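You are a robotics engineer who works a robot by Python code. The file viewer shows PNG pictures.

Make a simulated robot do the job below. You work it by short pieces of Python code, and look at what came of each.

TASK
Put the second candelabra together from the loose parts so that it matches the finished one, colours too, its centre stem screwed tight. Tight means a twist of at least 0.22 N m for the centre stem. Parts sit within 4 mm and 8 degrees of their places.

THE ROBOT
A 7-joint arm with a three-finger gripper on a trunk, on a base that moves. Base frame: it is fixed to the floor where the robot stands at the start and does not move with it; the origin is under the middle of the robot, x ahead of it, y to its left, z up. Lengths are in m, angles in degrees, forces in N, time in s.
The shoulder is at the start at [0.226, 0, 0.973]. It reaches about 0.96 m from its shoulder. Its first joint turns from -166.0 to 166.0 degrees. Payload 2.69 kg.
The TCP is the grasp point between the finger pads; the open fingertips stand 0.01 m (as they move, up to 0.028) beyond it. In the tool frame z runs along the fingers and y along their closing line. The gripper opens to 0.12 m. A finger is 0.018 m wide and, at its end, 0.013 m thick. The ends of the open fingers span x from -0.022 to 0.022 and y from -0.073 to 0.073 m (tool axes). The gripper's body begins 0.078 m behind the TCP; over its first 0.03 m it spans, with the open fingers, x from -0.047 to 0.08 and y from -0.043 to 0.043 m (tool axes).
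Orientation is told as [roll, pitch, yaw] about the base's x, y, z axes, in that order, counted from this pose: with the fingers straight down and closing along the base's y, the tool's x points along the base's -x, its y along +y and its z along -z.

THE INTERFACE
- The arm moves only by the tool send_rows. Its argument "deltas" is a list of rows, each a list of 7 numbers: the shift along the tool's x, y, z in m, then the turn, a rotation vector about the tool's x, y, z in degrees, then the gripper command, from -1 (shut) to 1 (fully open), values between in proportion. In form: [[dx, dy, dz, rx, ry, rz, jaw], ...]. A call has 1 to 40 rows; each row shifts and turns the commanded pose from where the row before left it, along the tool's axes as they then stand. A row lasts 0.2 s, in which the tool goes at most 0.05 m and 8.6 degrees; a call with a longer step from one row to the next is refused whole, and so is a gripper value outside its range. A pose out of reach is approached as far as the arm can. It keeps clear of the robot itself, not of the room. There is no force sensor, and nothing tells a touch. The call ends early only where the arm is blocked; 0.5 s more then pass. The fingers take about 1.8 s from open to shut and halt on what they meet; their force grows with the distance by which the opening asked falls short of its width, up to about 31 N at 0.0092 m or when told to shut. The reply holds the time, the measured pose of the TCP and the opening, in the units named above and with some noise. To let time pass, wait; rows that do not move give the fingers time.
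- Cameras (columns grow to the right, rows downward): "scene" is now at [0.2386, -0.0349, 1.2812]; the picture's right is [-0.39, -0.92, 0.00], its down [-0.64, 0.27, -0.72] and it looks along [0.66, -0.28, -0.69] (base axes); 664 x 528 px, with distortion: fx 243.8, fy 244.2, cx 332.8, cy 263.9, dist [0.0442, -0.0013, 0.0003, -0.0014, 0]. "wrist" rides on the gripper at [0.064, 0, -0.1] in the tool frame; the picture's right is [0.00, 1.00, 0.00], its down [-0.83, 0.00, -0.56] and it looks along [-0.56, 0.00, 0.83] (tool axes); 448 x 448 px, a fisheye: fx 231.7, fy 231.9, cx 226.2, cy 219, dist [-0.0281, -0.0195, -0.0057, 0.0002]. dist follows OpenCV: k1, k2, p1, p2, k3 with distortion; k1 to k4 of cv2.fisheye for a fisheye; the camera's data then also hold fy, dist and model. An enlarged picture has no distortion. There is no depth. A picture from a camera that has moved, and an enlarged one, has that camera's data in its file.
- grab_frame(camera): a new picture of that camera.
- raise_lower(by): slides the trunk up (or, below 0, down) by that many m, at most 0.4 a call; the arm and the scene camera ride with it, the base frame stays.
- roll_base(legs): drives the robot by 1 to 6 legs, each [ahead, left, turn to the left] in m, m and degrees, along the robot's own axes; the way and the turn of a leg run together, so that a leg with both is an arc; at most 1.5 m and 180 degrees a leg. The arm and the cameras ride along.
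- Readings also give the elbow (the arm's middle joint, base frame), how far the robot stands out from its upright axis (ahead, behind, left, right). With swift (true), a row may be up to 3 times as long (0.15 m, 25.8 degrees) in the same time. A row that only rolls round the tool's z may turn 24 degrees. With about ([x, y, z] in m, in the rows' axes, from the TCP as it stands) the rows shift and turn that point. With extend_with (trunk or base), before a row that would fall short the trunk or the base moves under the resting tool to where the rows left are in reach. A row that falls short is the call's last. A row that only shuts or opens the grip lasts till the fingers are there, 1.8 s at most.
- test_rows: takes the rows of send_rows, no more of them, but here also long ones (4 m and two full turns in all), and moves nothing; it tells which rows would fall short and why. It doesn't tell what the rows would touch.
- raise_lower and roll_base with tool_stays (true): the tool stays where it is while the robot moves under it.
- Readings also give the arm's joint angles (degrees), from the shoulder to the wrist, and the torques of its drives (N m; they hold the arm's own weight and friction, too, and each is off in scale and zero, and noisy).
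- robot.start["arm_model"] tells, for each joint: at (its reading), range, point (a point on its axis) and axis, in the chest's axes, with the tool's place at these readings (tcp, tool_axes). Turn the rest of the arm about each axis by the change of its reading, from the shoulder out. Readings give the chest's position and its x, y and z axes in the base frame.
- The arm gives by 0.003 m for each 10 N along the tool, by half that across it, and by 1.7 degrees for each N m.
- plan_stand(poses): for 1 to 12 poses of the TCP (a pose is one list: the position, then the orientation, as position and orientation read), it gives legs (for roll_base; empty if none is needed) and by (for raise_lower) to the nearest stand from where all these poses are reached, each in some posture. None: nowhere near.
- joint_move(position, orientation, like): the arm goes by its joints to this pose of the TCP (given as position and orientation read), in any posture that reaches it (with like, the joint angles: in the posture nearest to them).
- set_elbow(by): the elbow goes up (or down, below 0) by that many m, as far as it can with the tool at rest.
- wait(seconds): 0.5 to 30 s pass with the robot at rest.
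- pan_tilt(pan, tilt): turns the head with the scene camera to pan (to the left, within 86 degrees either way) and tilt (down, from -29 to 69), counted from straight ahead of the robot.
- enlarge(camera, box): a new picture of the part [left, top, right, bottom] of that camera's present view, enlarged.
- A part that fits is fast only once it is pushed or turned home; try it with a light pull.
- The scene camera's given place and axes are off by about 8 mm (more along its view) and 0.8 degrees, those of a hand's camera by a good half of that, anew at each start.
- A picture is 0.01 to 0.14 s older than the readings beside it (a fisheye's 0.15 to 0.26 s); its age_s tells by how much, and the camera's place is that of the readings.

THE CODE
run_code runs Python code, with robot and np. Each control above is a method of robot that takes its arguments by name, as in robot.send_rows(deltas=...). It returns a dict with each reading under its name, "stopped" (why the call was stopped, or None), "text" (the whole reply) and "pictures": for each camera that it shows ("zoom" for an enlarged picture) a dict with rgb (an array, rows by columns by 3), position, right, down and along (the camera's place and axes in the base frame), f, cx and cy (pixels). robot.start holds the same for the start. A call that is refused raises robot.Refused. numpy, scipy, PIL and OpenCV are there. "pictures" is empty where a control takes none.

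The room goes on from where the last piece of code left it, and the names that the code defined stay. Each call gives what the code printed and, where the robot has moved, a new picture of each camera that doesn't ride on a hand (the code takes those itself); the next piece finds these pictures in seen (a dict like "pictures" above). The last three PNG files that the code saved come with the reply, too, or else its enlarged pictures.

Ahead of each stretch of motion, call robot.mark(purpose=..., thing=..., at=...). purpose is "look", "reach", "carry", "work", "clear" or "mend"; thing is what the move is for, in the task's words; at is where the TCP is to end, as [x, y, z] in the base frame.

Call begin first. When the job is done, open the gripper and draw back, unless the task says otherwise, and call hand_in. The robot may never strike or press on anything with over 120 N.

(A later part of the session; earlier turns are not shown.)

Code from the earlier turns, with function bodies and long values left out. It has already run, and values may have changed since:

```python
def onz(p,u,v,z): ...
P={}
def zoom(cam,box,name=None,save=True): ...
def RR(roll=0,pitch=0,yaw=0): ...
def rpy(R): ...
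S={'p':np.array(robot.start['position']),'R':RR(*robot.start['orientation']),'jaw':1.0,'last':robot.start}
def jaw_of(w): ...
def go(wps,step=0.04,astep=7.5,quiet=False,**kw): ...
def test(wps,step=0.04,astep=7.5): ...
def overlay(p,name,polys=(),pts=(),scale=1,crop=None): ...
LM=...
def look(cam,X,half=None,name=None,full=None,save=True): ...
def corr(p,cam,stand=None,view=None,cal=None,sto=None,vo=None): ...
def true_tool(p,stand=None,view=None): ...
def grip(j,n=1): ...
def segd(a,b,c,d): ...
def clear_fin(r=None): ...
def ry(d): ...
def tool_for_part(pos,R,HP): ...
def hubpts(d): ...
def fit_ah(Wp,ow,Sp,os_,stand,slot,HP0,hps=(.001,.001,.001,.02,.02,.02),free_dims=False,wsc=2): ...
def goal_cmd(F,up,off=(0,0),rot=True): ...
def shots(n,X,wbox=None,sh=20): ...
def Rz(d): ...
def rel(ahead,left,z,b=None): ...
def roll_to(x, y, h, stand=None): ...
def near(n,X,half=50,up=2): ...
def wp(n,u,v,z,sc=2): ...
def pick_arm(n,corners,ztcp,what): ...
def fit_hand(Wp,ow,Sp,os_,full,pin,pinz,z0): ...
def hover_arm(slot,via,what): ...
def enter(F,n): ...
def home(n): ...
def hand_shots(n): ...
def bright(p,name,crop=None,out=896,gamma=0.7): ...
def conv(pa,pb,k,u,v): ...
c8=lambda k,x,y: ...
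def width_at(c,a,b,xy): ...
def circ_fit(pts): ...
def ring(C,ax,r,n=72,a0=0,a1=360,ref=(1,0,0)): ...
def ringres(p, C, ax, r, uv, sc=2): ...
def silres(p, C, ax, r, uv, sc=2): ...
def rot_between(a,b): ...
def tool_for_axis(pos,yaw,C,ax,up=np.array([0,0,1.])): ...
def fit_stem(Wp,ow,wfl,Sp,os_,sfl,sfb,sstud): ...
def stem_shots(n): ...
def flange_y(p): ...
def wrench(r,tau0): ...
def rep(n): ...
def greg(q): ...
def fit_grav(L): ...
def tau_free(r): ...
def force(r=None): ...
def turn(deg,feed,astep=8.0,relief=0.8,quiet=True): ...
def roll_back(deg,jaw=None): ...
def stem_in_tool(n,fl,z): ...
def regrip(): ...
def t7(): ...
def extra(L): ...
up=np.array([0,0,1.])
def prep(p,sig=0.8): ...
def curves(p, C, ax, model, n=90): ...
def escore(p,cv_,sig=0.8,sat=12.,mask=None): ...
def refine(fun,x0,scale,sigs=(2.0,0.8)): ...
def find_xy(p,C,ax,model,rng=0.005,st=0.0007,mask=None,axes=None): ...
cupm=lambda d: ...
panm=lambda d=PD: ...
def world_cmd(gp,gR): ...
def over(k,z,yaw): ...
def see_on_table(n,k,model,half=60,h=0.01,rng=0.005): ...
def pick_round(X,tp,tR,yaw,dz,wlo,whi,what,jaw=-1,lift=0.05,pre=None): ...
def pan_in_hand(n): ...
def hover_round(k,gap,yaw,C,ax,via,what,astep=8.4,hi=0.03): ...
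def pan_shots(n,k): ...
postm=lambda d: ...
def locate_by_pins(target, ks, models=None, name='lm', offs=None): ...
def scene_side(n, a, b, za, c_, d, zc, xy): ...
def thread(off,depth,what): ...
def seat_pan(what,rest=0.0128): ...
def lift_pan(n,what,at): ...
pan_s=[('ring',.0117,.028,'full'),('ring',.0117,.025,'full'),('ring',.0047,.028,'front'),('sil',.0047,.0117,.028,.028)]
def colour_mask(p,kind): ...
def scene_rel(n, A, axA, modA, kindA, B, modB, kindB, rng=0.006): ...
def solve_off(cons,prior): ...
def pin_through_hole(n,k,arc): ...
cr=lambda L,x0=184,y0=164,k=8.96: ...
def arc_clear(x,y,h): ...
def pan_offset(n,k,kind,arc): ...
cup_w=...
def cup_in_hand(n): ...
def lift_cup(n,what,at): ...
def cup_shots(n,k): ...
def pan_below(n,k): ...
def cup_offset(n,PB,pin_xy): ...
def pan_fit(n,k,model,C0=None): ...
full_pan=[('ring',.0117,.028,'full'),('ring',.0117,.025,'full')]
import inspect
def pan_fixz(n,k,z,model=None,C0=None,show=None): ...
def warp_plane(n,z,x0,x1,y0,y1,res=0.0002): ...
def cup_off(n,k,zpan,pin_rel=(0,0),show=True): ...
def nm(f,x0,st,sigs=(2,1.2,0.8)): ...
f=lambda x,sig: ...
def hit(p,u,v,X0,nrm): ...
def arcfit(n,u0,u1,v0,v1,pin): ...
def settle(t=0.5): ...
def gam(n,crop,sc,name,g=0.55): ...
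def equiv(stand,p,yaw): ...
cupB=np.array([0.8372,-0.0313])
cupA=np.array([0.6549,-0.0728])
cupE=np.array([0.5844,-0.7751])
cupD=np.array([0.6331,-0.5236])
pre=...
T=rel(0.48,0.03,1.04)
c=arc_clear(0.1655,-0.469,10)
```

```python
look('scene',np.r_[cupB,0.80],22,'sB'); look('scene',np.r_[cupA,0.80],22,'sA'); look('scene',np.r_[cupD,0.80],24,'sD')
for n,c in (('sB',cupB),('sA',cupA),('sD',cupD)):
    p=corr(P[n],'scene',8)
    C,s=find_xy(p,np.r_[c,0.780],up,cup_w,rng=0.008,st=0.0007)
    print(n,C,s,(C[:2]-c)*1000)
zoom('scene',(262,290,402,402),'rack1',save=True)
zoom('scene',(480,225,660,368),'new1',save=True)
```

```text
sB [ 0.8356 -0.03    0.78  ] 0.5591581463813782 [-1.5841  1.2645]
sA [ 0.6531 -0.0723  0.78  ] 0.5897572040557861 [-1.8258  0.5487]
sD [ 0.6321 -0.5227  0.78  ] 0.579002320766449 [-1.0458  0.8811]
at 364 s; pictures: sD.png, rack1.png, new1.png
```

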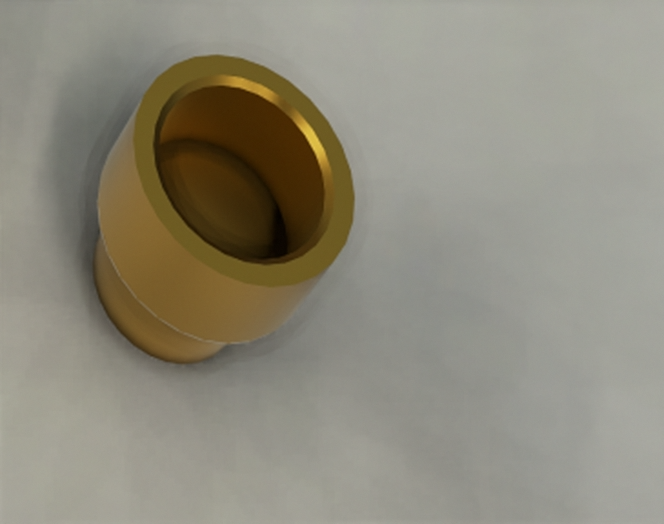

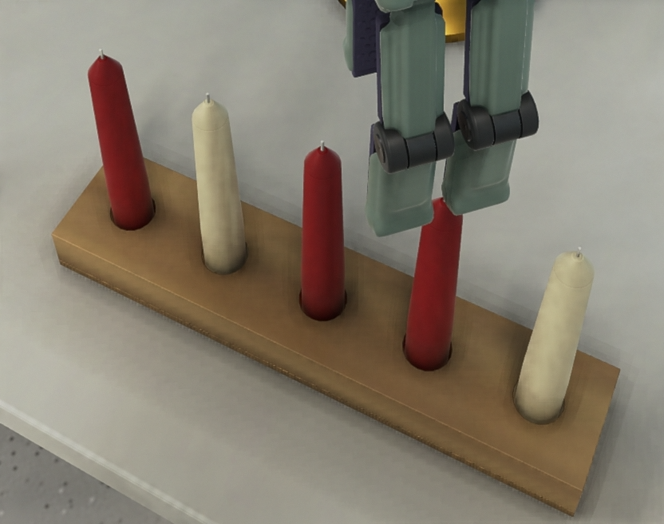

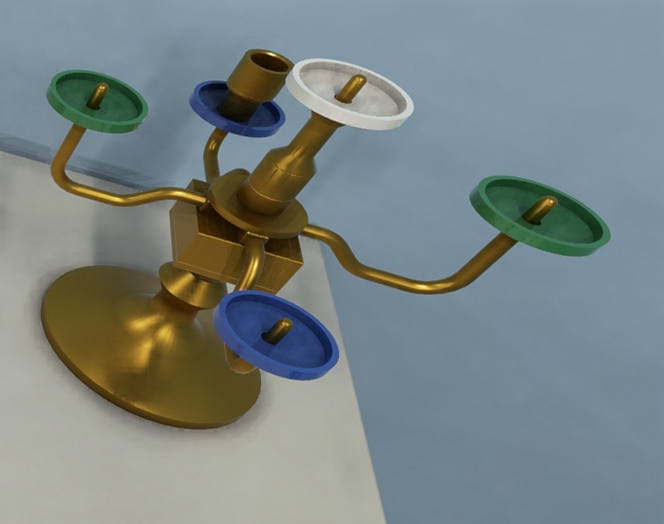

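```python
pS=corr(seen['scene'],'scene',8)
try: print('tray corner',onz(pS,251,273,0.79),onz(pS,289,241,0.79))
except Exception as e: print(e)
LM['cupB']=np.array([0.8360,-0.0305,0.780]); LM['cupA']=np.array([0.6536,-0.0725,0.780]); LM['cupD']=np.array([0.6325,-0.523,0.780]); LM['cupE']=np.array([0.5842,-0.7753,0.780])
wp=[(np.array([0.66,-0.16,1.02]),RR(0,0,137),None),(np.array([0.72,-0.07,0.98]),RR(0,0,142),None),(np.array([0.836,-0.0305,0.885]),RR(0,0,145),None)]
t=test(wp)
robot.mark(purpose='reach',thing='second candle cup',at=[0.836,-0.0305,0.828])
go(wp); settle(); print(clear_fin())
C,X,tp,tR=see_on_table('cB','cupB',cup_w,half=50,h=0.025)
```

```text
tray corner [0.8332 0.028  0.79  ] [1.0312 0.0019 0.79  ]
13 every row is in reach
t 367.1 pos [0.834, -0.0304, 0.8848] ori [-0.3, -0.1, 144.8] w 0.0501 stopped None
   q [-71.1, 99.1, 86.7, 77.1, 82.1, 95.1, 38.5] tau [-0.64, 19.33, -10.06, 0.51, 0.33, -0.05, 0.1] base [0.1654, -0.4686, 10.1] chest z 1.0251
   err mm [-2.   0.1 -0.2] deg [ 0.3029 -0.0907 -0.2003]
([np.float64(0.408), np.float64(0.184), np.float64(0.184)], array([ 0.478, -0.087,  1.084]))
found [ 0.8372 -0.0315  0.78  ] 0.6 free z [ 0.8375 -0.0317  0.781 ] 0.61 in tool [  0.8   1.2 105.1]
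at 368 s; pictures: scene, cB.png
```

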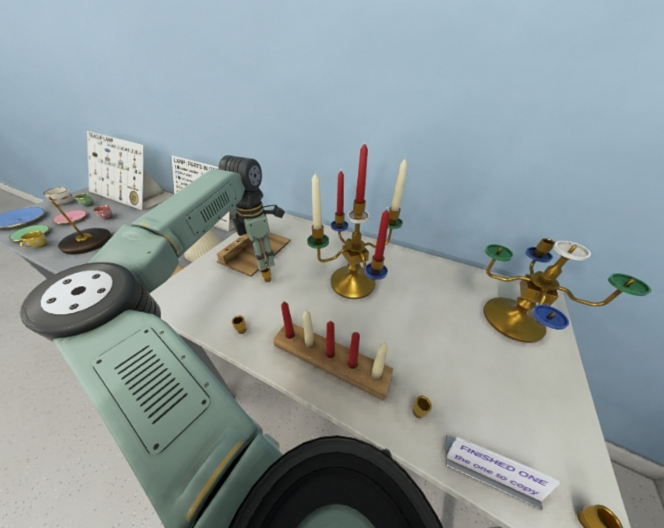

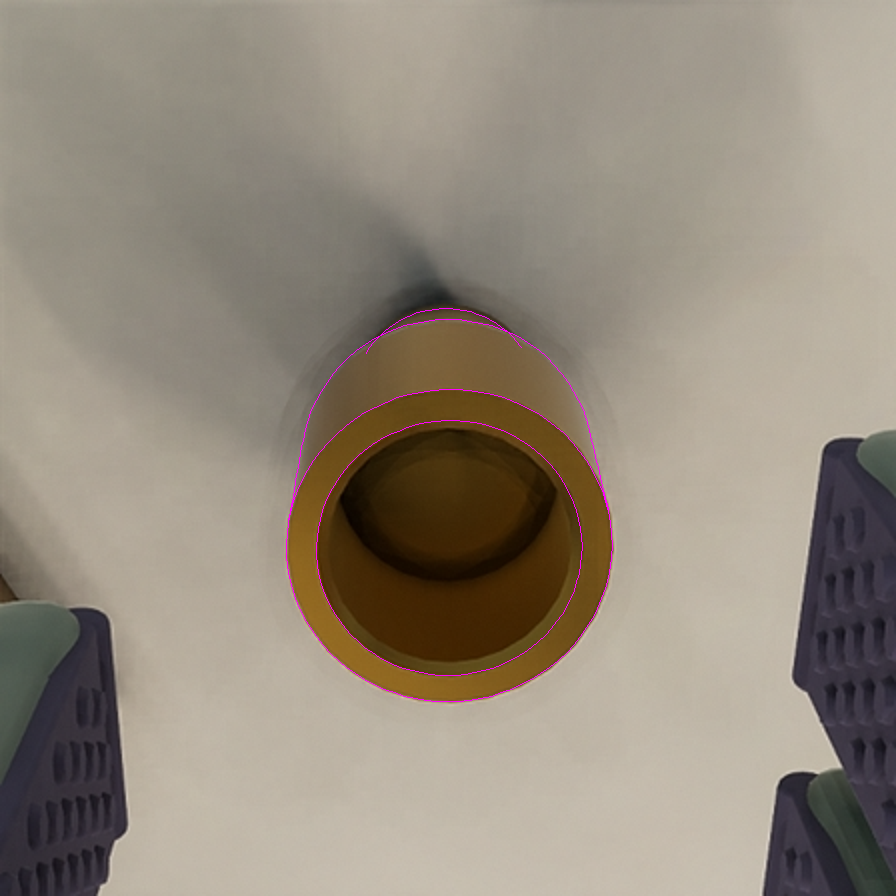

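```python
pick_round(X,tp,tR,145,0.048,0.025,0.032,'second candle cup')
w=S['last']['width']; print(w)
assert 0.025<w<0.032
robot.mark(purpose='carry',thing='second candle cup to the left arm',at=[0.9683,-0.6199,1.046])
p0=S['p'].copy()
go([(p0+[0,0,0.015],None,None,0.008),(p0+[-0.005,0,0.07],None,None,0.025),(np.array([0.72,-0.07,1.0]),RR(0,0,140),None),(np.array([0.66,-0.17,1.05]),RR(0,0,133),None),(rel(0.48,0.03,1.06),RR(0,0,123),None)])
c=arc_clear(0.1655,-0.469,-28); print(c)
if min(c)>=0.115: roll_to(0.1655,-0.469,-28)
CC,CA=cup_in_hand('hB')[:2]
```

```text
t 370.5 pos [0.8355, -0.0321, 0.8319] ori [0.4, 0.2, 144.9] w 0.0278 stopped None
   q [-71.5, 95.0, 89.9, 78.7, 84.7, 91.1, 37.8] tau [-1.47, 17.89, -9.07, 0.09, 0.52, 0.0, 0.2] base [0.1654, -0.4686, 10.0] chest z 1.0251
force before/after closing [ 0.2  0.1 -0.4] [-0.   1.6 -3. ]
0.0278
t 374.6 pos [0.6315, -0.356, 1.0609] ori [-0.2, -0.3, 122.9] w 0.0278 stopped None
   q [-84.4, 112.8, 47.4, 129.6, 44.6, 103.8, 7.2] tau [-0.62, 8.65, -5.81, -4.78, 0.16, -0.01, 0.2] base [0.1654, -0.4686, 10.1] chest z 1.0262
   err mm [-1.3983 -0.2954  0.9   ] deg [ 0.3605 -0.0047 -0.1005]
[0.298 0.284 0.223 0.222]
t 377.4 pos [0.6047, -0.6685, 1.0614] ori [-0.2, 0.1, 84.7] w 0.0278 stopped None
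   q [-79.4, 107.7, 45.7, 129.4, 46.3, 108.7, 2.2] tau [-0.98, 9.08, -6.31, -4.16, 0.27, -0.01, 0.18] base [0.1651, -0.4676, -28.4] chest z 1.0247
cup in hand [ 0.2723  0.4838 48.9354] [-0.2796  1.8083] 0.59
at 377 s; pictures: scene, hB.png
```

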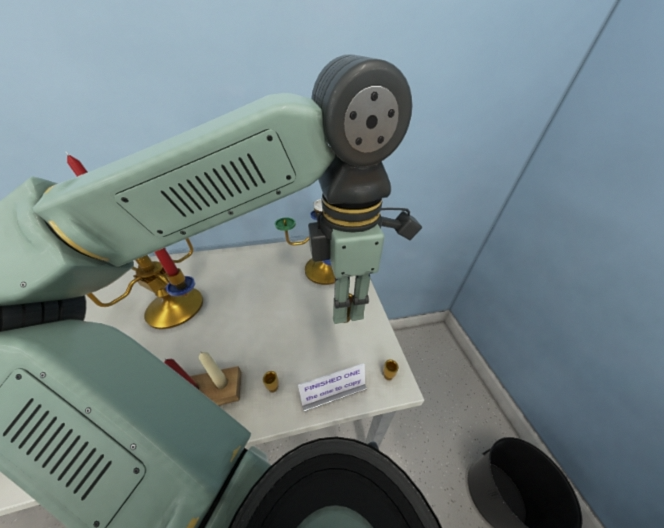

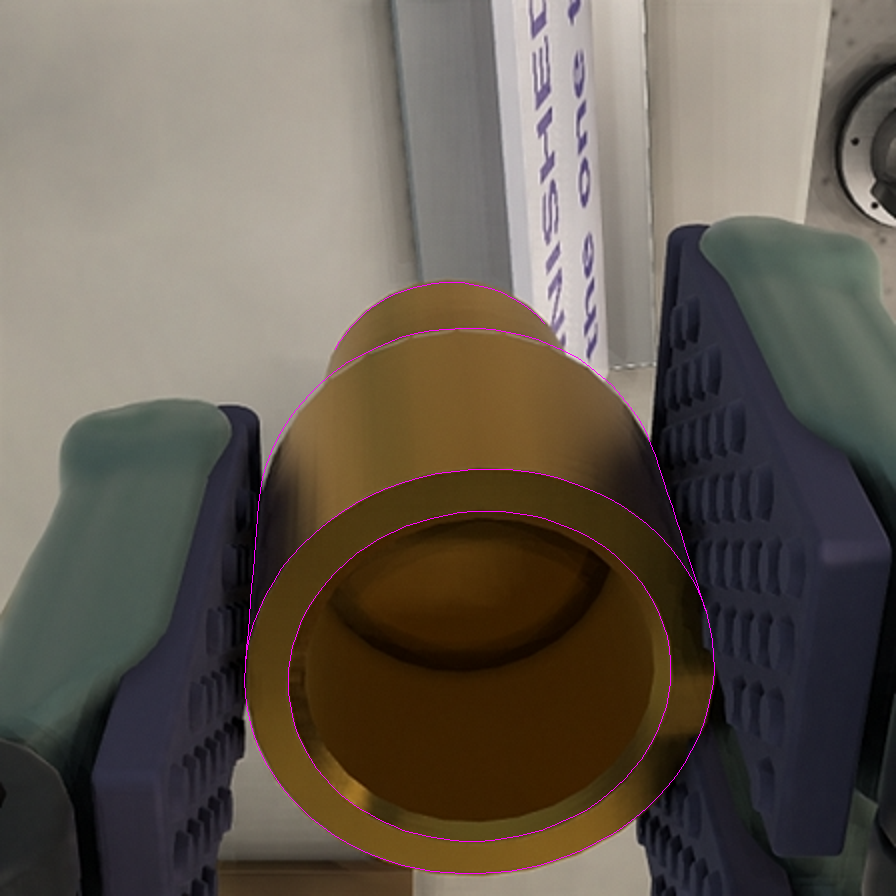

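```python
hover_round('pL',0.014,85,CC,CA,[],'second candle cup to the left arm',hi=0.02)
settle()
cup_shots('l1','pL')
def cup_off2(n,k,pin_rel=(0,0),show=True,dzb=0.0025):
    PB=pan_fit(n,k,full_pan) if show else None
    p=corr(P[n],'wrist',None); o=np.array(p['position'])
    zp=LM[k][2]-0.0193
    Cs=o+(PB-o)*(zp+0.0117-o[2])/(PB[2]+0.0117-o[2]); Cs[2]=zp
    Cf,s=pan_fixz(n,k,zp,C0=PB)
    tp,tR=true_tool(P[n],None); cb=tp+tR@CC
    f=lambda C:cb-(C+[pin_rel[0],pin_rel[1],0.020])
    print('free z - nominal',round((PB[2]-zp)*1000,1),'cup-tip: scaled',np.round(f(Cs)*1000,2),'fixed',np.round(f(Cf)*1000,2),'tilt',np.round(np.degrees((tR@CA)[:2]),2))
    return (f(Cs)+f(Cf))/2
off=cup_off2('l1','pL')
```

```text
12 every row is in reach
t 380.2 pos [0.9701, -0.6166, 1.0495] ori [1.9, -0.1, 85.0] w 0.0278 stopped None
   q [-55.3, 109.6, 77.9, 57.4, 78.3, 112.0, 60.3] tau [-0.38, 20.04, -8.12, 0.49, 0.18, 0.03, 0.1] base [0.1651, -0.4676, -28.4] chest z 1.0267
   err mm [-0.4021  1.775   0.0406] deg [-0.0622  0.1147  0.3272]
([np.float64(0.211), np.float64(0.194), np.float64(0.251)], array([ 0.681, -0.457,  1.154]))
pan [ 0.969  -0.6208  0.9634] vs map [ 0.6 -0.9 -0.9] 0.39
free z - nominal -3.6 cup-tip: scaled [-0.1   4.75 14.53] fixed [-0.1   4.12 14.53] tilt [ 0.07 -0.02]
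at 381 s; pictures: scene, l1s.png, l1.png
```

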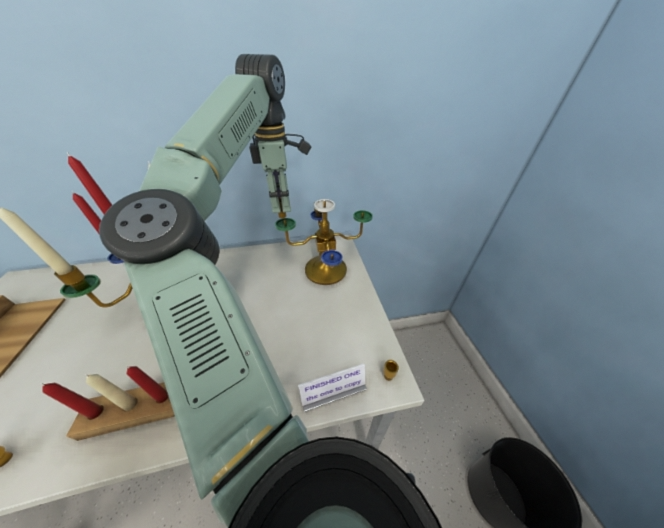

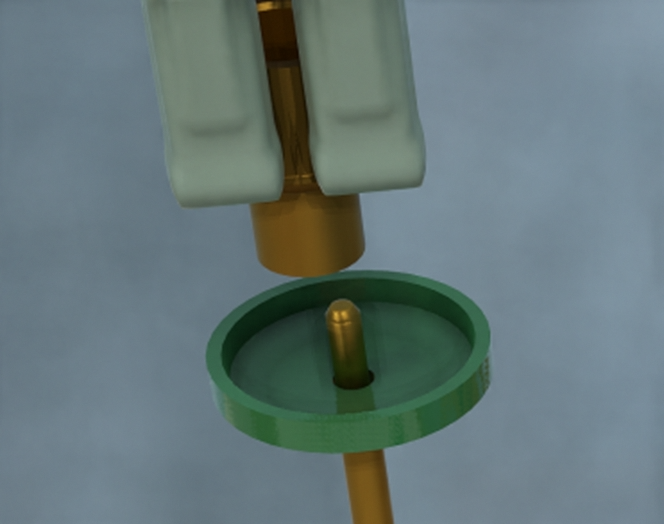

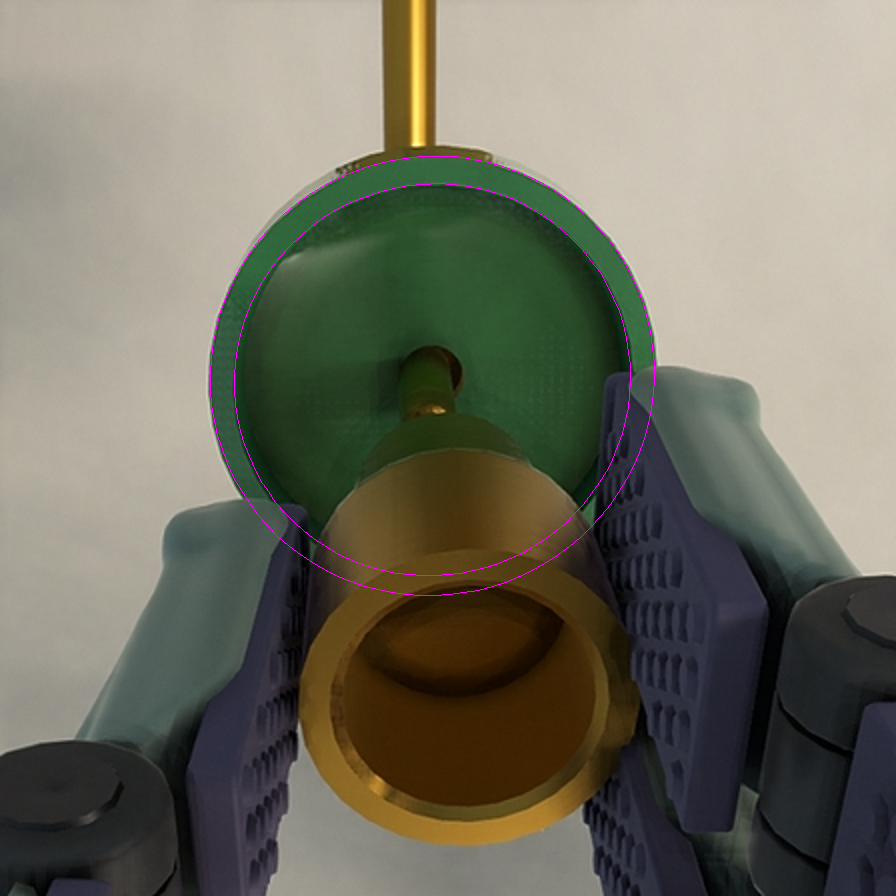

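```python
def hnorm(p,X):
    d=np.array(X)-np.array(p['position']); d[2]=0; d/=np.linalg.norm(d); return np.array([d[1],-d[0],0])
def scan1(p,C,ax,model,n,rng,sig=1.0,mask=None,st=0.0001):
    ts=np.arange(-rng,rng+1e-9,st)
    sc=np.array([escore(p,curves(p,C+t*n,ax,model),sig=sig,mask=mask) for t in ts])
    j=np.argmax(sc); return C+ts[j]*n,sc[j]
pin_sil=[('sil',-0.014,-0.004,0.00345,0.00345)]
foot_s=[('sil',0.001,0.012,0.0104,0.0104),('ring',0,0.0104,'front')]
def both_off(n,k,guess,pin_w=True,pin_s=True,pin_rel=None,show=True):
    # guess: cup bottom - pin tip from the pan fit
    tp,tR=true_tool(P[n],None); cb=tp+tR@CC; tip=cb-guess
    pw=corr(P[n],'wrist',None); nw=hnorm(pw,tip)
    if pin_w:
        tw,s1=scan1(pw,tip,up,[('sil',-0.0165,-0.008,0.00345,0.00345)],nw,0.0011)
    else: tw,s1=tip,0
    ps=corr(P[n+'s'],'scene',8); ns=hnorm(ps,LM[k]); dn=np.array(ps['down'])
    Cp,sp=find_xy(ps,LM[k]-[0,0,0.020],up,pan_s,rng=0.005,st=0.0005,mask=None if k=='pC' else colour_mask(ps,'blue' if k in('pF','pN') else 'green'),axes=(ns,dn))
    Cp,_=scan1(ps,Cp,up,pan_s,ns,0.0006)
    ts=Cp+[0,0,0.020]
    if pin_s: ts,s2=scan1(ps,ts,up,[('sil',-0.015,min(-0.003,guess[2]-0.006),0.00345,0.00345)],ns,0.0011)
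    else: s2=0
    if pin_rel is not None and not pin_s: ts=ts+np.r_[pin_rel,0]
    Cf,sf=find_xy(ps,ts+guess,tR@CA,foot_s,rng=0.003,st=0.0003,axes=(ns,dn))
    Cf,sf=scan1(ps,Cf,tR@CA,foot_s,ns,0.0006)
    A=np.array([nw[:2],ns[:2]]); b=np.array([(cb-tw)@nw,(Cf-ts)@ns])
    xy=np.linalg.solve(A,b)
    print('pin-pan wrist',round((tw-tip)@nw*1000,2),np.round(nw[:2],2),'scene',round((ts-Cp)@ns*1000,2),np.round(ns[:2],2),'scores',np.round([s1,sp,s2,sf],2),'-> offset',np.round(xy*1000,2),'z by scene',round((Cf-ts-np.r_[xy,0])@dn/dn[2]*1000,1))
    if show:
        overlay(ps,n+'s',curves(ps,Cp,up,pan_s)+curves(ps,ts,up,pin_sil)+curves(ps,Cf,tR@CA,foot_s),scale=2)
    return np.r_[xy,guess[2]], (tw-tip), (ts-Cp-[0,0,0.02])
o2,a_,b_=both_off('l1','pL',off)
```

```text
pin-pan wrist 0.9 [1.   0.04] scene -0.4 [-0.07 -1.  ] scores [0.45 0.47 0.48 0.66] -> offset [-0.99  4.17] z by scene 14.7
at 381 s; pictures: l1s.png
```

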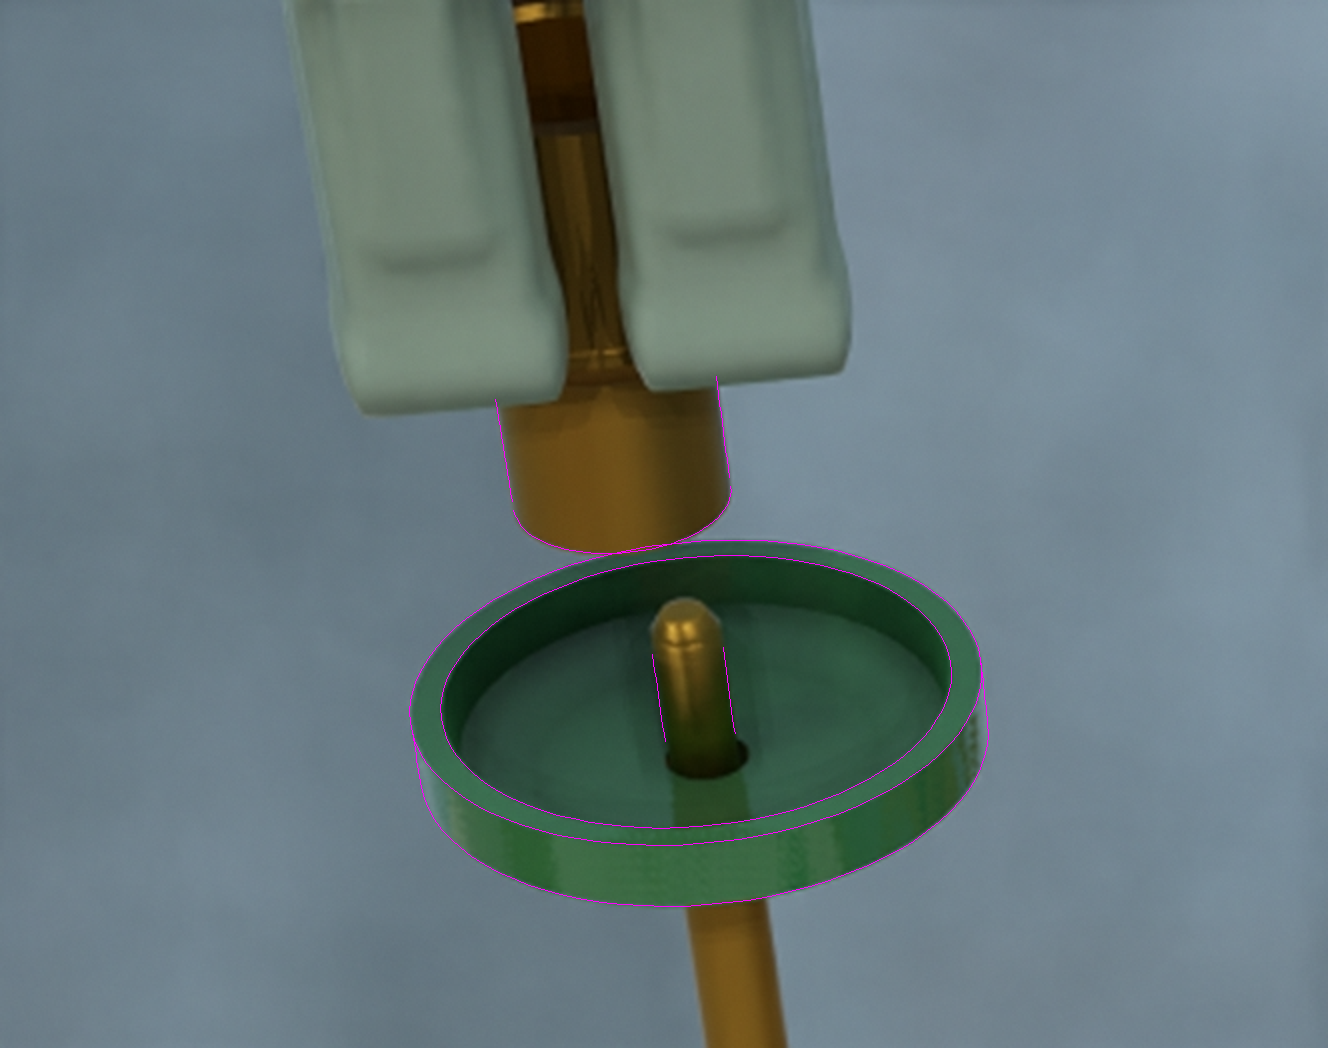

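```python
def approach(o,gap,what):
    p0=S['p'].copy(); p1=p0-o+[0,0,gap]
    robot.mark(purpose='carry',thing=what,at=list(map(float,p1)))
    go([(p1+[0,0,min(0.004,(o[2]-gap)/2)],None,None,0.01),(p1,None,None,0.004)],quiet=True); settle()
approach(o2,0.003,'second candle cup to the left arm')
cup_shots('l2','pL')
off=cup_off2('l2','pL',(0.0007,0.0004))
o2,_,_=both_off('l2','pL',off,pin_w=False,pin_s=False,pin_rel=(0.0007,0.0004))
```

```text
pan [ 0.9687 -0.6204  0.9618] vs map [ 0.4 -0.5 -2.5] 0.3
free z - nominal -5.2 cup-tip: scaled [-0.2   0.25  2.29] fixed [-0.14 -0.77  2.29] tilt [0.06 0.1 ]
pin-pan wrist 0.0 [1.   0.04] scene -0.44 [-0.07 -1.  ] scores [0.   0.41 0.   0.56] -> offset [-0.16 -0.57] z by scene 2.6
at 383 s; pictures: scene, l2.png, l2s.png
```

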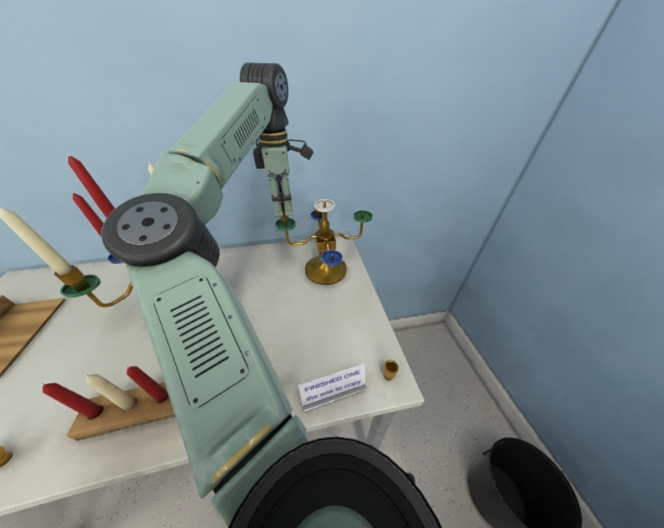

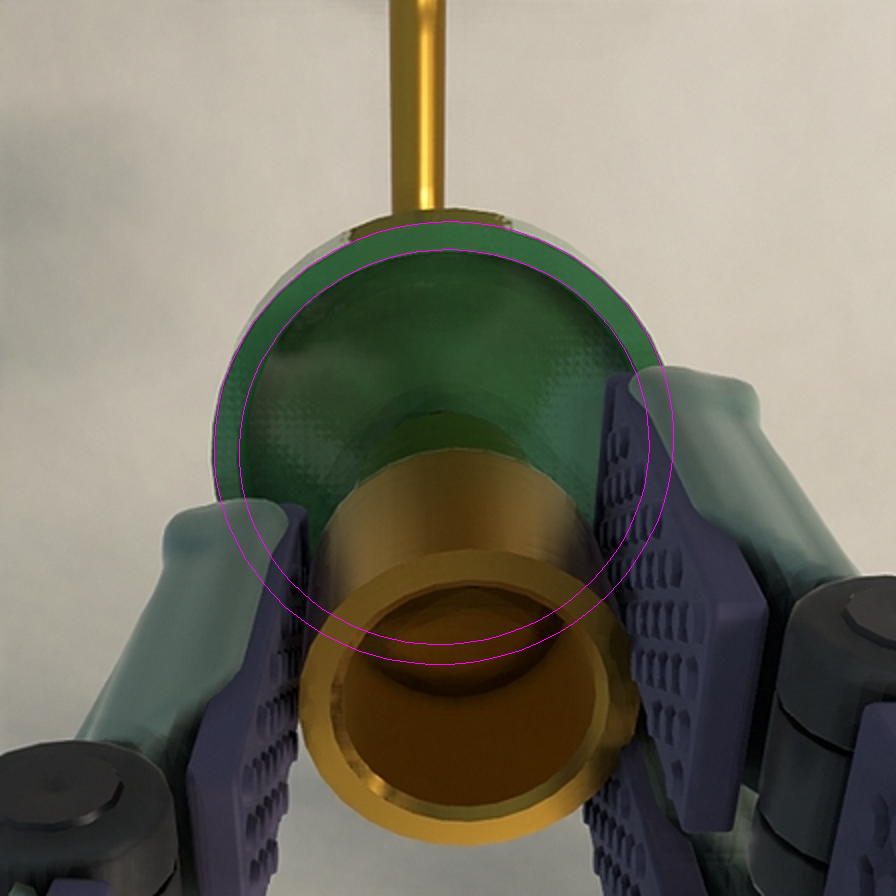

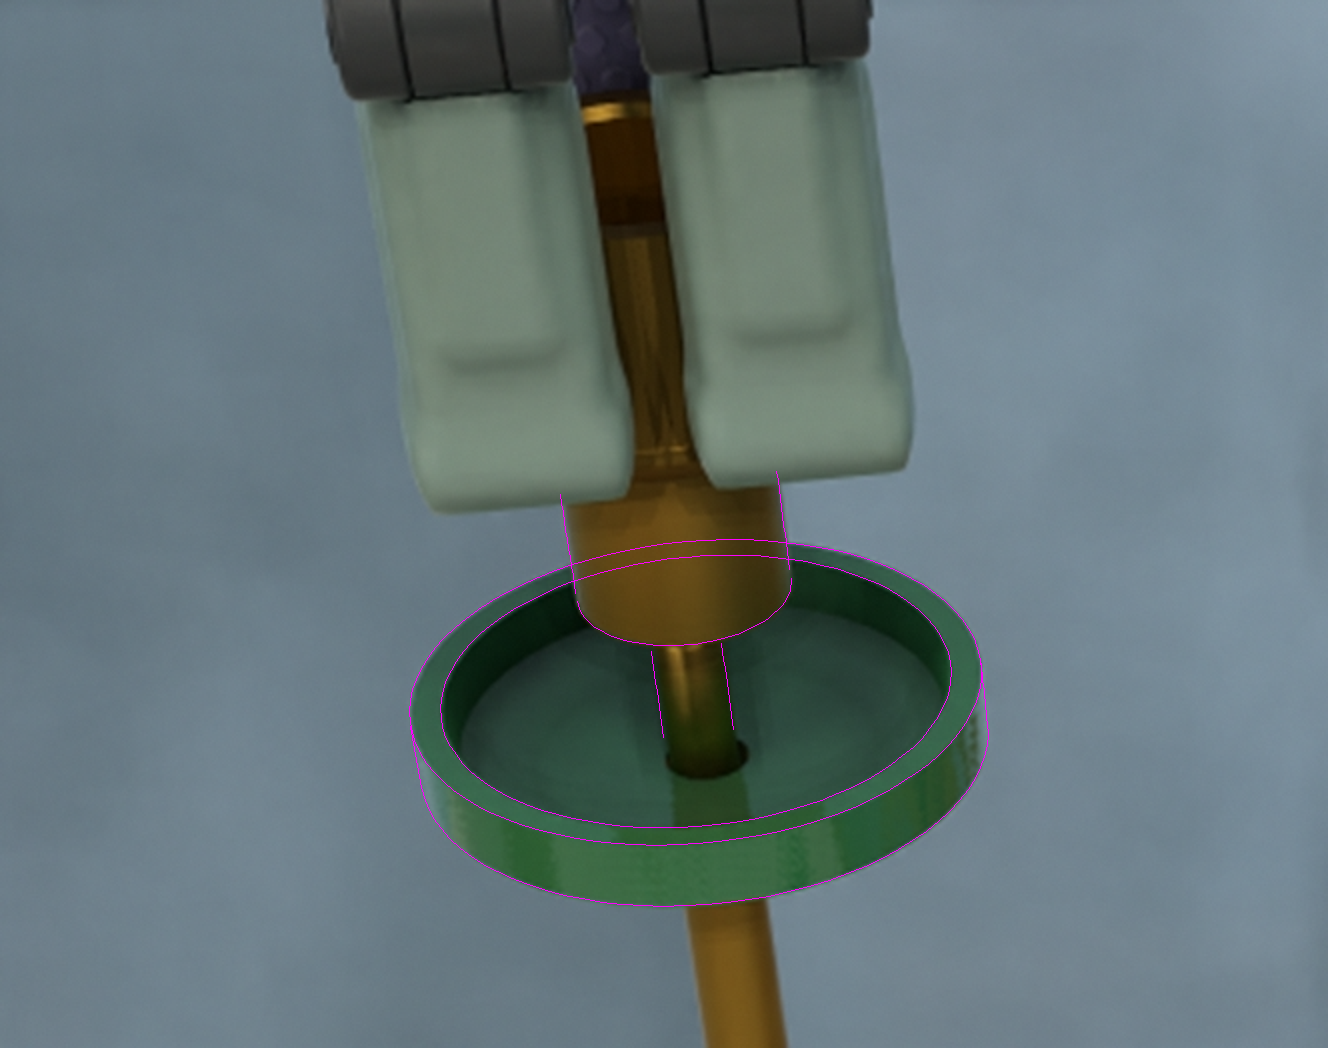

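```python
def slide_on(o,what,depth=0.0166,press=0.006):
    p0=S['p'].copy(); tipz=p0-o
    robot.mark(purpose='carry',thing=what,at=list(map(float,tipz-[0,0,depth])))
    go([(tipz+[0,0,o[2]*0.5],None,None),(tipz-[0,0,0.009],None,None,0.004)],quiet=True)
    f=force(); print('9 mm in: force',np.round(f,1),S['last']['position'])
    if f[2]<-3.5: return None
    robot.mark(purpose='work',thing='press home: '+what,at=list(map(float,tipz-[0,0,depth])))
    go([(tipz-[0,0,depth+press],None,None,0.004)],quiet=True)
    f=force(); print('pressed: force',np.round(f,1),S['last']['position'])
    return tipz-[0,0,depth]
home=slide_on(o2*[1,0.8,1],'second candle cup on the left arm',press=0.009)
if home is not None:
    look('scene',LM['pL'],22,'l3s')
    robot.mark(purpose='work',thing='light pull on the second candle cup',at=list(map(float,home+[0,0,0.003])))
    go([(home+[0,0,0.003],None,None,0.006)],quiet=True)
    print('pull',np.round(force(),1),S['last']['position'])
    look('scene',LM['pL'],22,'l4s')
```

```text
9 mm in: force [0.2 0.1 0.1] [0.972, -0.6218, 1.0266]
pressed: force [ -3.1  -1.5 -17.3] [0.9709, -0.6206, 1.0201]
pull [ 0.2 -0.1  0. ] [0.9709, -0.621, 1.0222]
at 386 s; pictures: scene, l3s.png, l4s.png
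```

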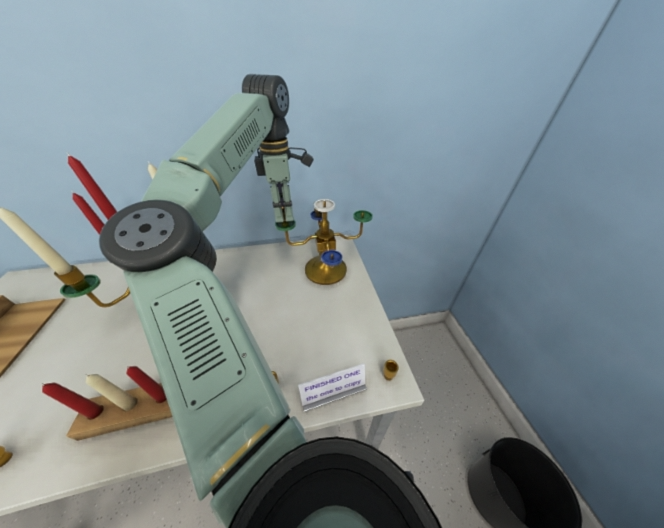

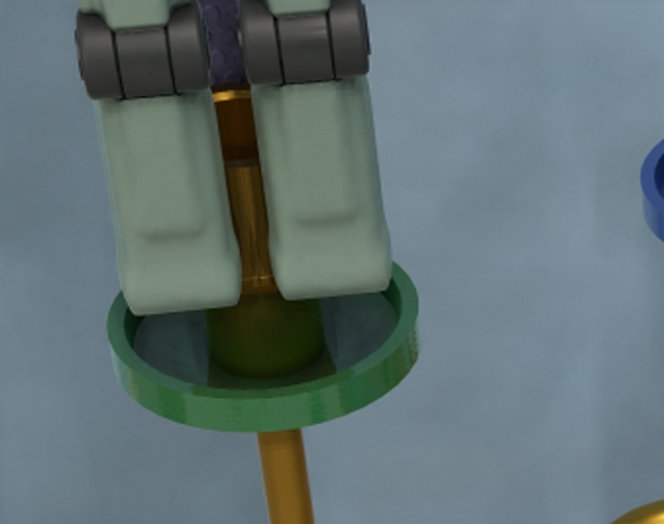

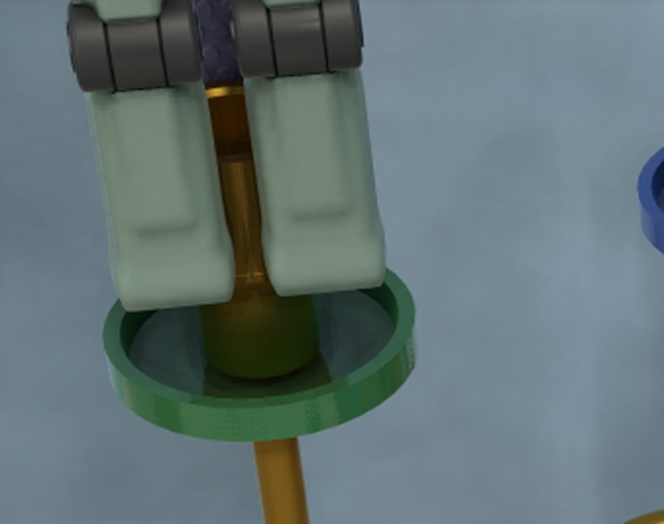

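```python
def let_go(home,what,w=0.05,dz=-0.002):
    robot.mark(purpose='clear',thing=what,at=list(map(float,home+[0,0,0.05])))
    go([(home+[0,0,dz],None,None,0.01)],quiet=True)
    print('before release',np.round(force(),1))
    grip(jaw_of(w))
let_go(home,'second candle cup on the left arm')
p0=S['p'].copy()
wp=[(p0+[0,0,0.03],None,None,0.02),(p0+[-0.01,0,0.055],RR(0,0,85),None),(np.array([0.80,-0.66,1.06]),None,None),(np.array([0.63,-0.76,0.97]),None,None),(np.r_[LM['cupE'][:2],0.885],RR(0,0,85),None)]
t=test(wp)
if 'every row' in (t['text'] if isinstance(t,dict) else t):
    go(wp[:2],quiet=True) if False else None
    robot.mark(purpose='reach',thing='third candle cup',at=list(map(float,np.r_[LM['cupE'][:2],0.828])))
    go(wp); settle(); print(clear_fin())
    C,X,tp,tR=see_on_table('cE','cupE',cup_w,half=50,h=0.025)
```

```text
before release [ 0.  -0.1 -4.6]
t 386.7 pos [0.9721, -0.6208, 1.0174] ori [1.9, 0.0, 84.9] w 0.0504 stopped None
   q [-56.8, 106.9, 78.6, 61.9, 78.9, 109.2, 58.1] tau [-0.23, 20.18, -8.19, 0.15, 0.24, 0.1, 0.14] base [0.1651, -0.4676, -28.4] chest z 1.027
17 every row is in reach
t 390.6 pos [0.5848, -0.7749, 0.8853] ori [-0.1, -0.1, 85.1] w 0.0504 stopped None
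   q [-60.4, 106.2, 76.3, 140.6, 69.4, 85.9, -14.7] tau [-0.53, 9.3, -7.42, -1.93, 0.17, 0.1, 0.18] base [0.1651, -0.4676, -28.4] chest z 1.0263
   err mm [0.6 0.4 0.3] deg [ 0.091  -0.1083  0.0999]
([np.float64(0.199), np.float64(0.199), np.float64(0.492)], array([ 0.675, -0.424,  1.134]))
found [ 0.5838 -0.7752  0.78  ] 0.57 free z [ 0.5838 -0.7755  0.781 ] 0.58 in tool [ -0.6   3.5 104.4]
at 391 s; pictures: scene, cE.png
```

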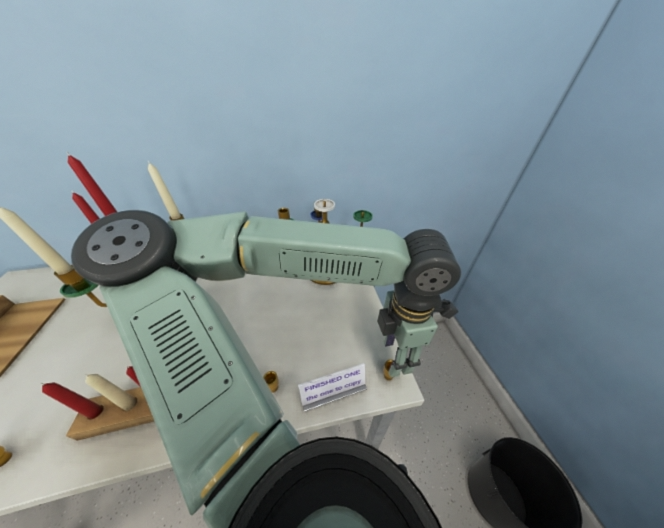

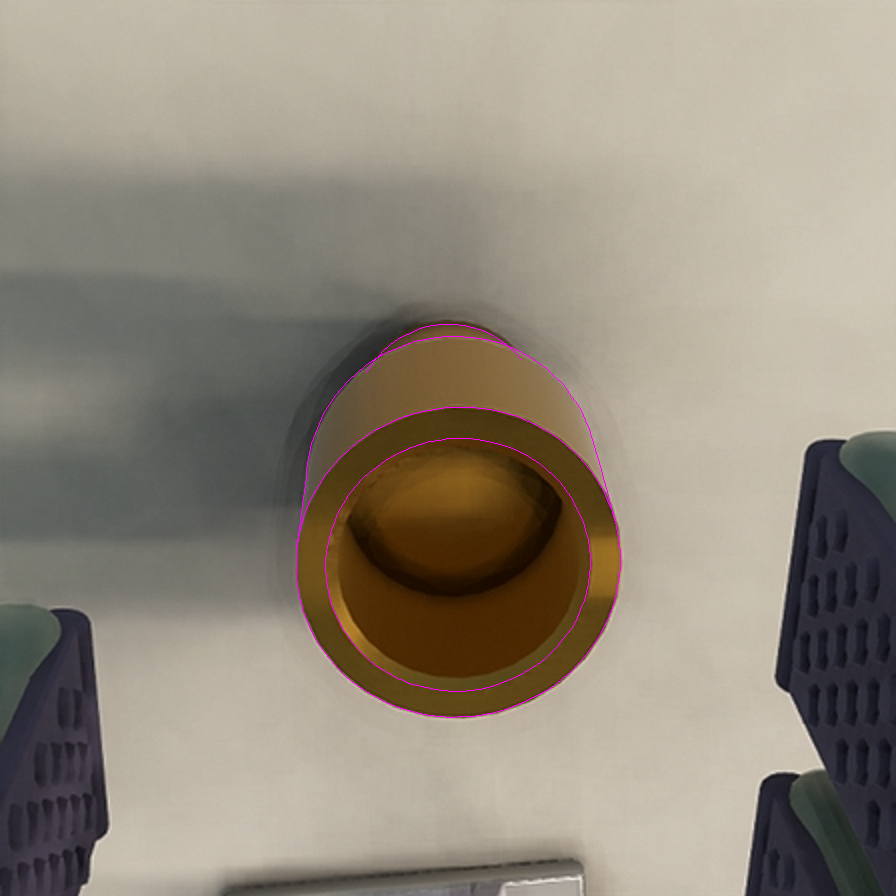

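```python
pick_round(X,tp,tR,85,0.048,0.025,0.032,'third candle cup')
w=S['last']['width']; assert 0.025<w<0.032
CC,CA=cup_in_hand('hE')[:2]
p0=S['p'].copy()
via=[(p0+[0,0,0.015],None,None,0.008),(p0+[0.01,0,0.07],None,None,0.025),(np.array([0.70,-0.80,1.0]),None,None),(np.array([0.85,-0.83,1.06]),None,None)]
hover_round('pR',0.014,85,CC,CA,via,'third candle cup to the right arm',hi=0.015)
settle()
CC,CA=cup_in_hand('hE2')[:2]
cup_shots('r1','pR')
off=cup_off2('r1','pR')
o2,a_,b_=both_off('r1','pR',off)
```

```text
t 393.3 pos [0.5801, -0.7725, 0.831] ori [0.0, 0.0, 85.0] w 0.0284 stopped None
   q [-59.3, 103.7, 85.8, 143.8, 78.6, 81.4, -17.4] tau [-0.37, 9.99, -7.18, -0.26, 0.26, 0.02, 0.17] base [0.1651, -0.4676, -28.4] chest z 1.0256
force before/after closing [-0.  -0.3 -0.7] [ 0.  -0.1 -1. ]
cup in hand [ 2.0833  0.6143 48.9428] [-0.1435 -0.0809] 0.56
19 every row is in reach
t 397.6 pos [0.9557, -0.8371, 1.0507] ori [0.1, 0.0, 84.5] w 0.0284 stopped None
   q [-28.1, 111.9, 85.1, 43.5, 77.9, 109.1, 48.8] tau [-0.41, 21.55, -6.45, 0.24, 0.16, -0.05, 0.08] base [0.1651, -0.4676, -28.4] chest z 1.0256
   err mm [0.6862 1.2185 1.6401] deg [-0.0945  0.0975 -0.0976]
([np.float64(0.304), np.float64(0.304), np.float64(0.469)], array([ 0.699, -0.614,  1.163]))
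cup in hand [ 2.0499  0.8677 48.9178] [ 0.2835 -0.5985] 0.53
pan [ 0.9496 -0.8421  0.9626] vs map [-2.3 -2.5 -1.6] 0.34
free z - nominal -4.3 cup-tip: scaled [ 5.16  2.85 14.38] fixed [ 5.11  1.85 14.38] tilt [ 0.64 -0.49]
pin-pan wrist -0.2 [1.   0.05] scene -0.9 [-0.41 -0.91] scores [0.41 0.49 0.49 0.73] -> offset [5.39 1.32] z by scene 14.5
at 398 s; pictures: scene, hE2.png, r1.png, r1s.png
```

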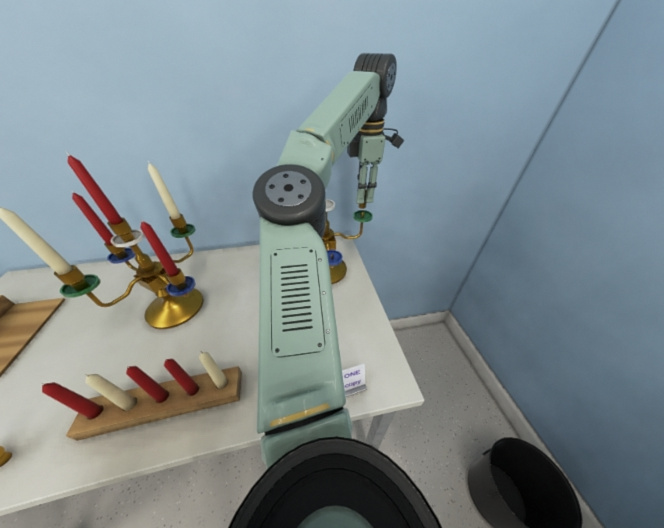

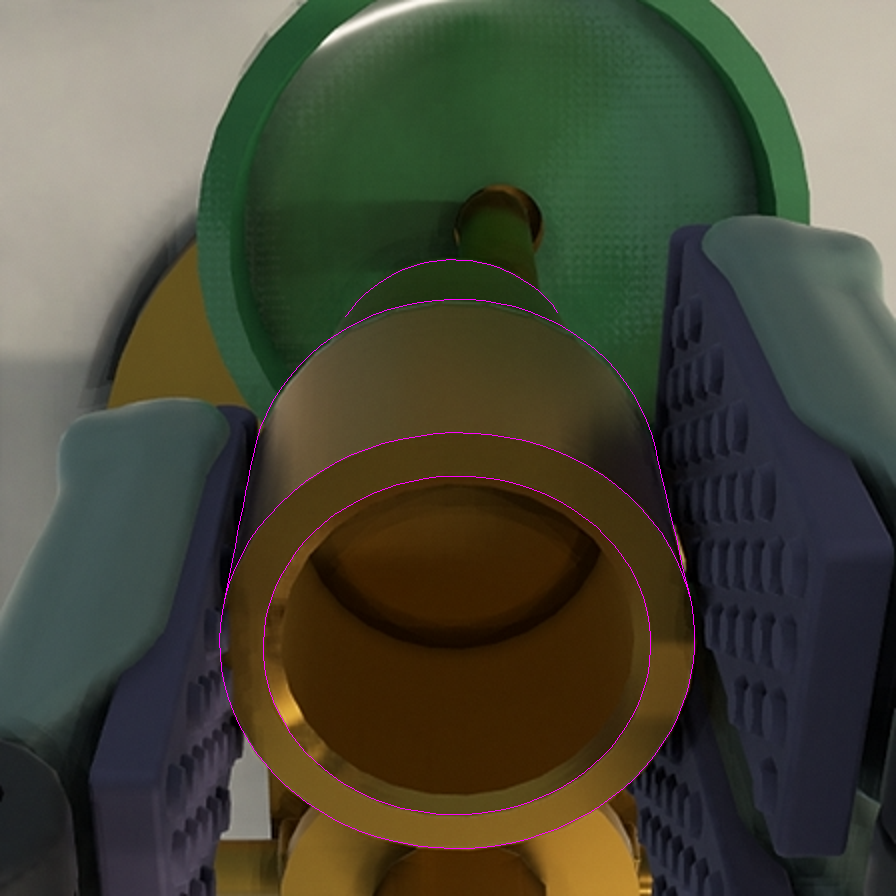

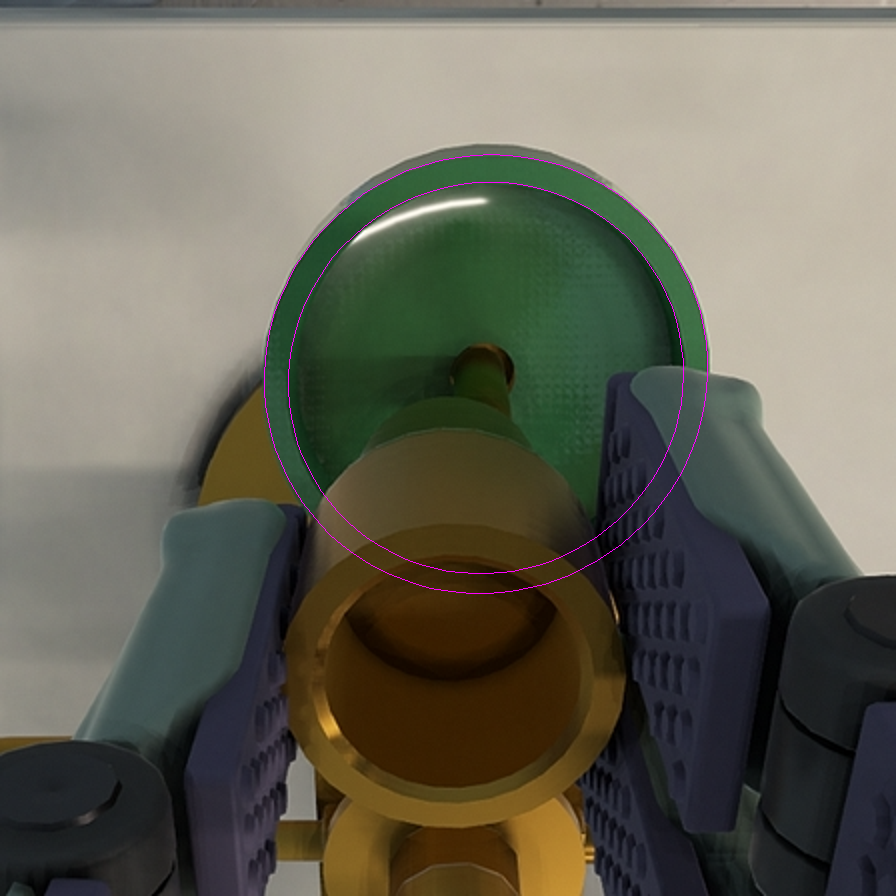

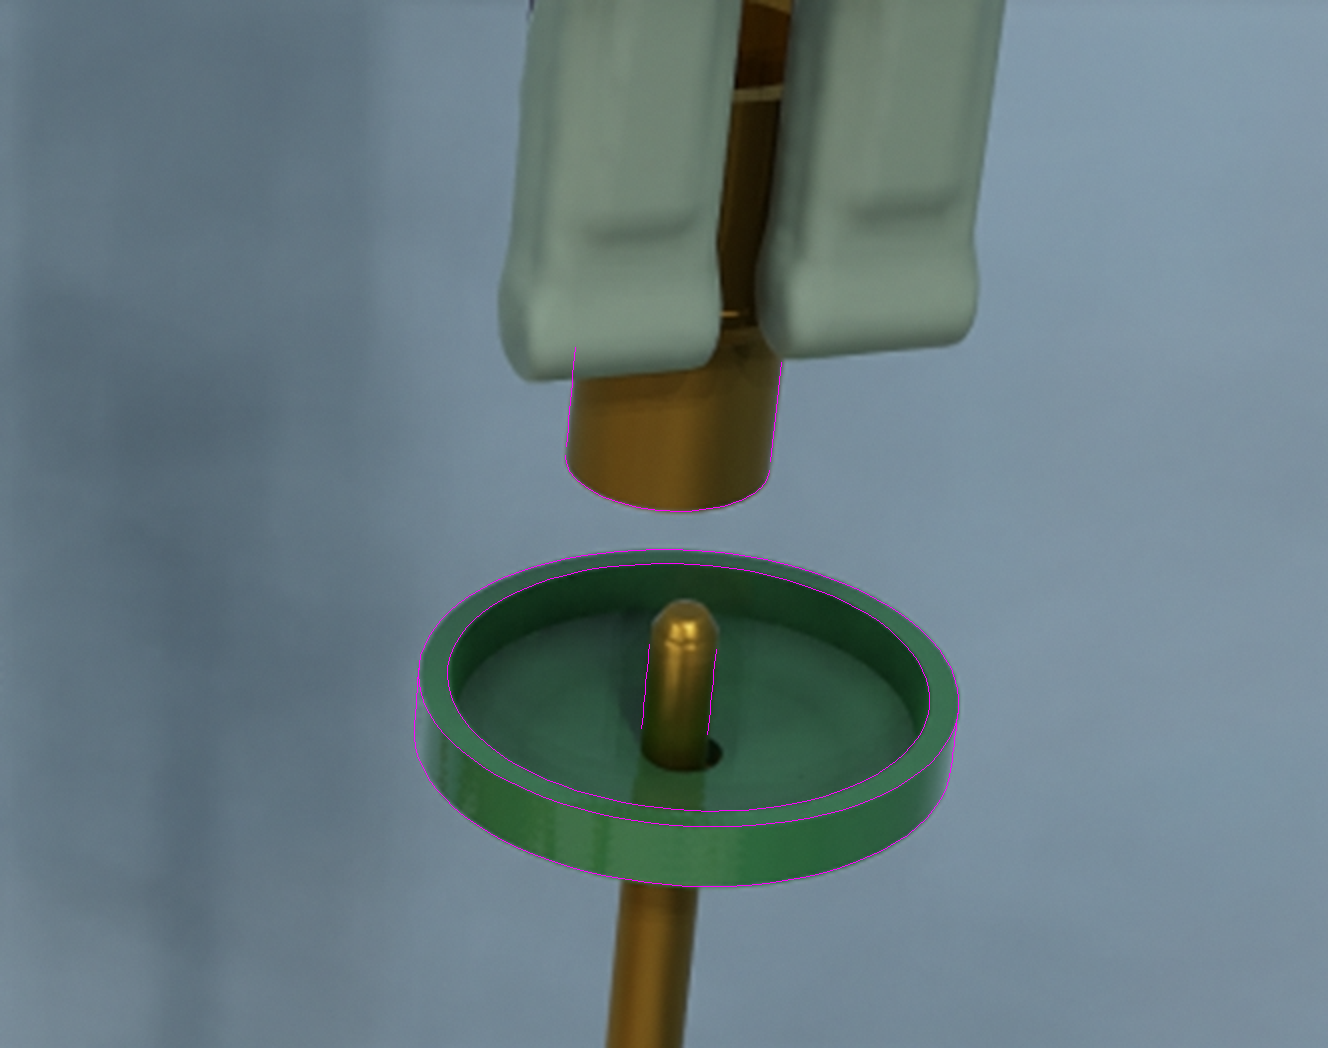

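```python
CC=np.array([0.00207,0.0007,0.04893]); CA=np.array([0.001,-0.005,-1.0]); CA/=np.linalg.norm(CA)
approach(o2+[0.0001,0,0],0.003,'third candle cup to the right arm')
cup_shots('r2','pR')
off=cup_off2('r2','pR',(0.0001,0.0008))
o2,_,_=both_off('r2','pR',off,pin_w=False,pin_s=True)
```

```text
pan [ 0.9501 -0.8412  0.9624] vs map [-1.8 -1.6 -1.8] 0.31
free z - nominal -4.5 cup-tip: scaled [-0.9   0.99  1.38] fixed [-0.74  0.12  1.38] tilt [ 0.33 -0.35]
pin-pan wrist 0.0 [ 1.   -0.05] scene -0.9 [-0.41 -0.91] scores [0.   0.44 0.44 0.56] -> offset [-0.84  0.13] z by scene 2.2
at 399 s; pictures: scene, r2.png, r2s.png
```

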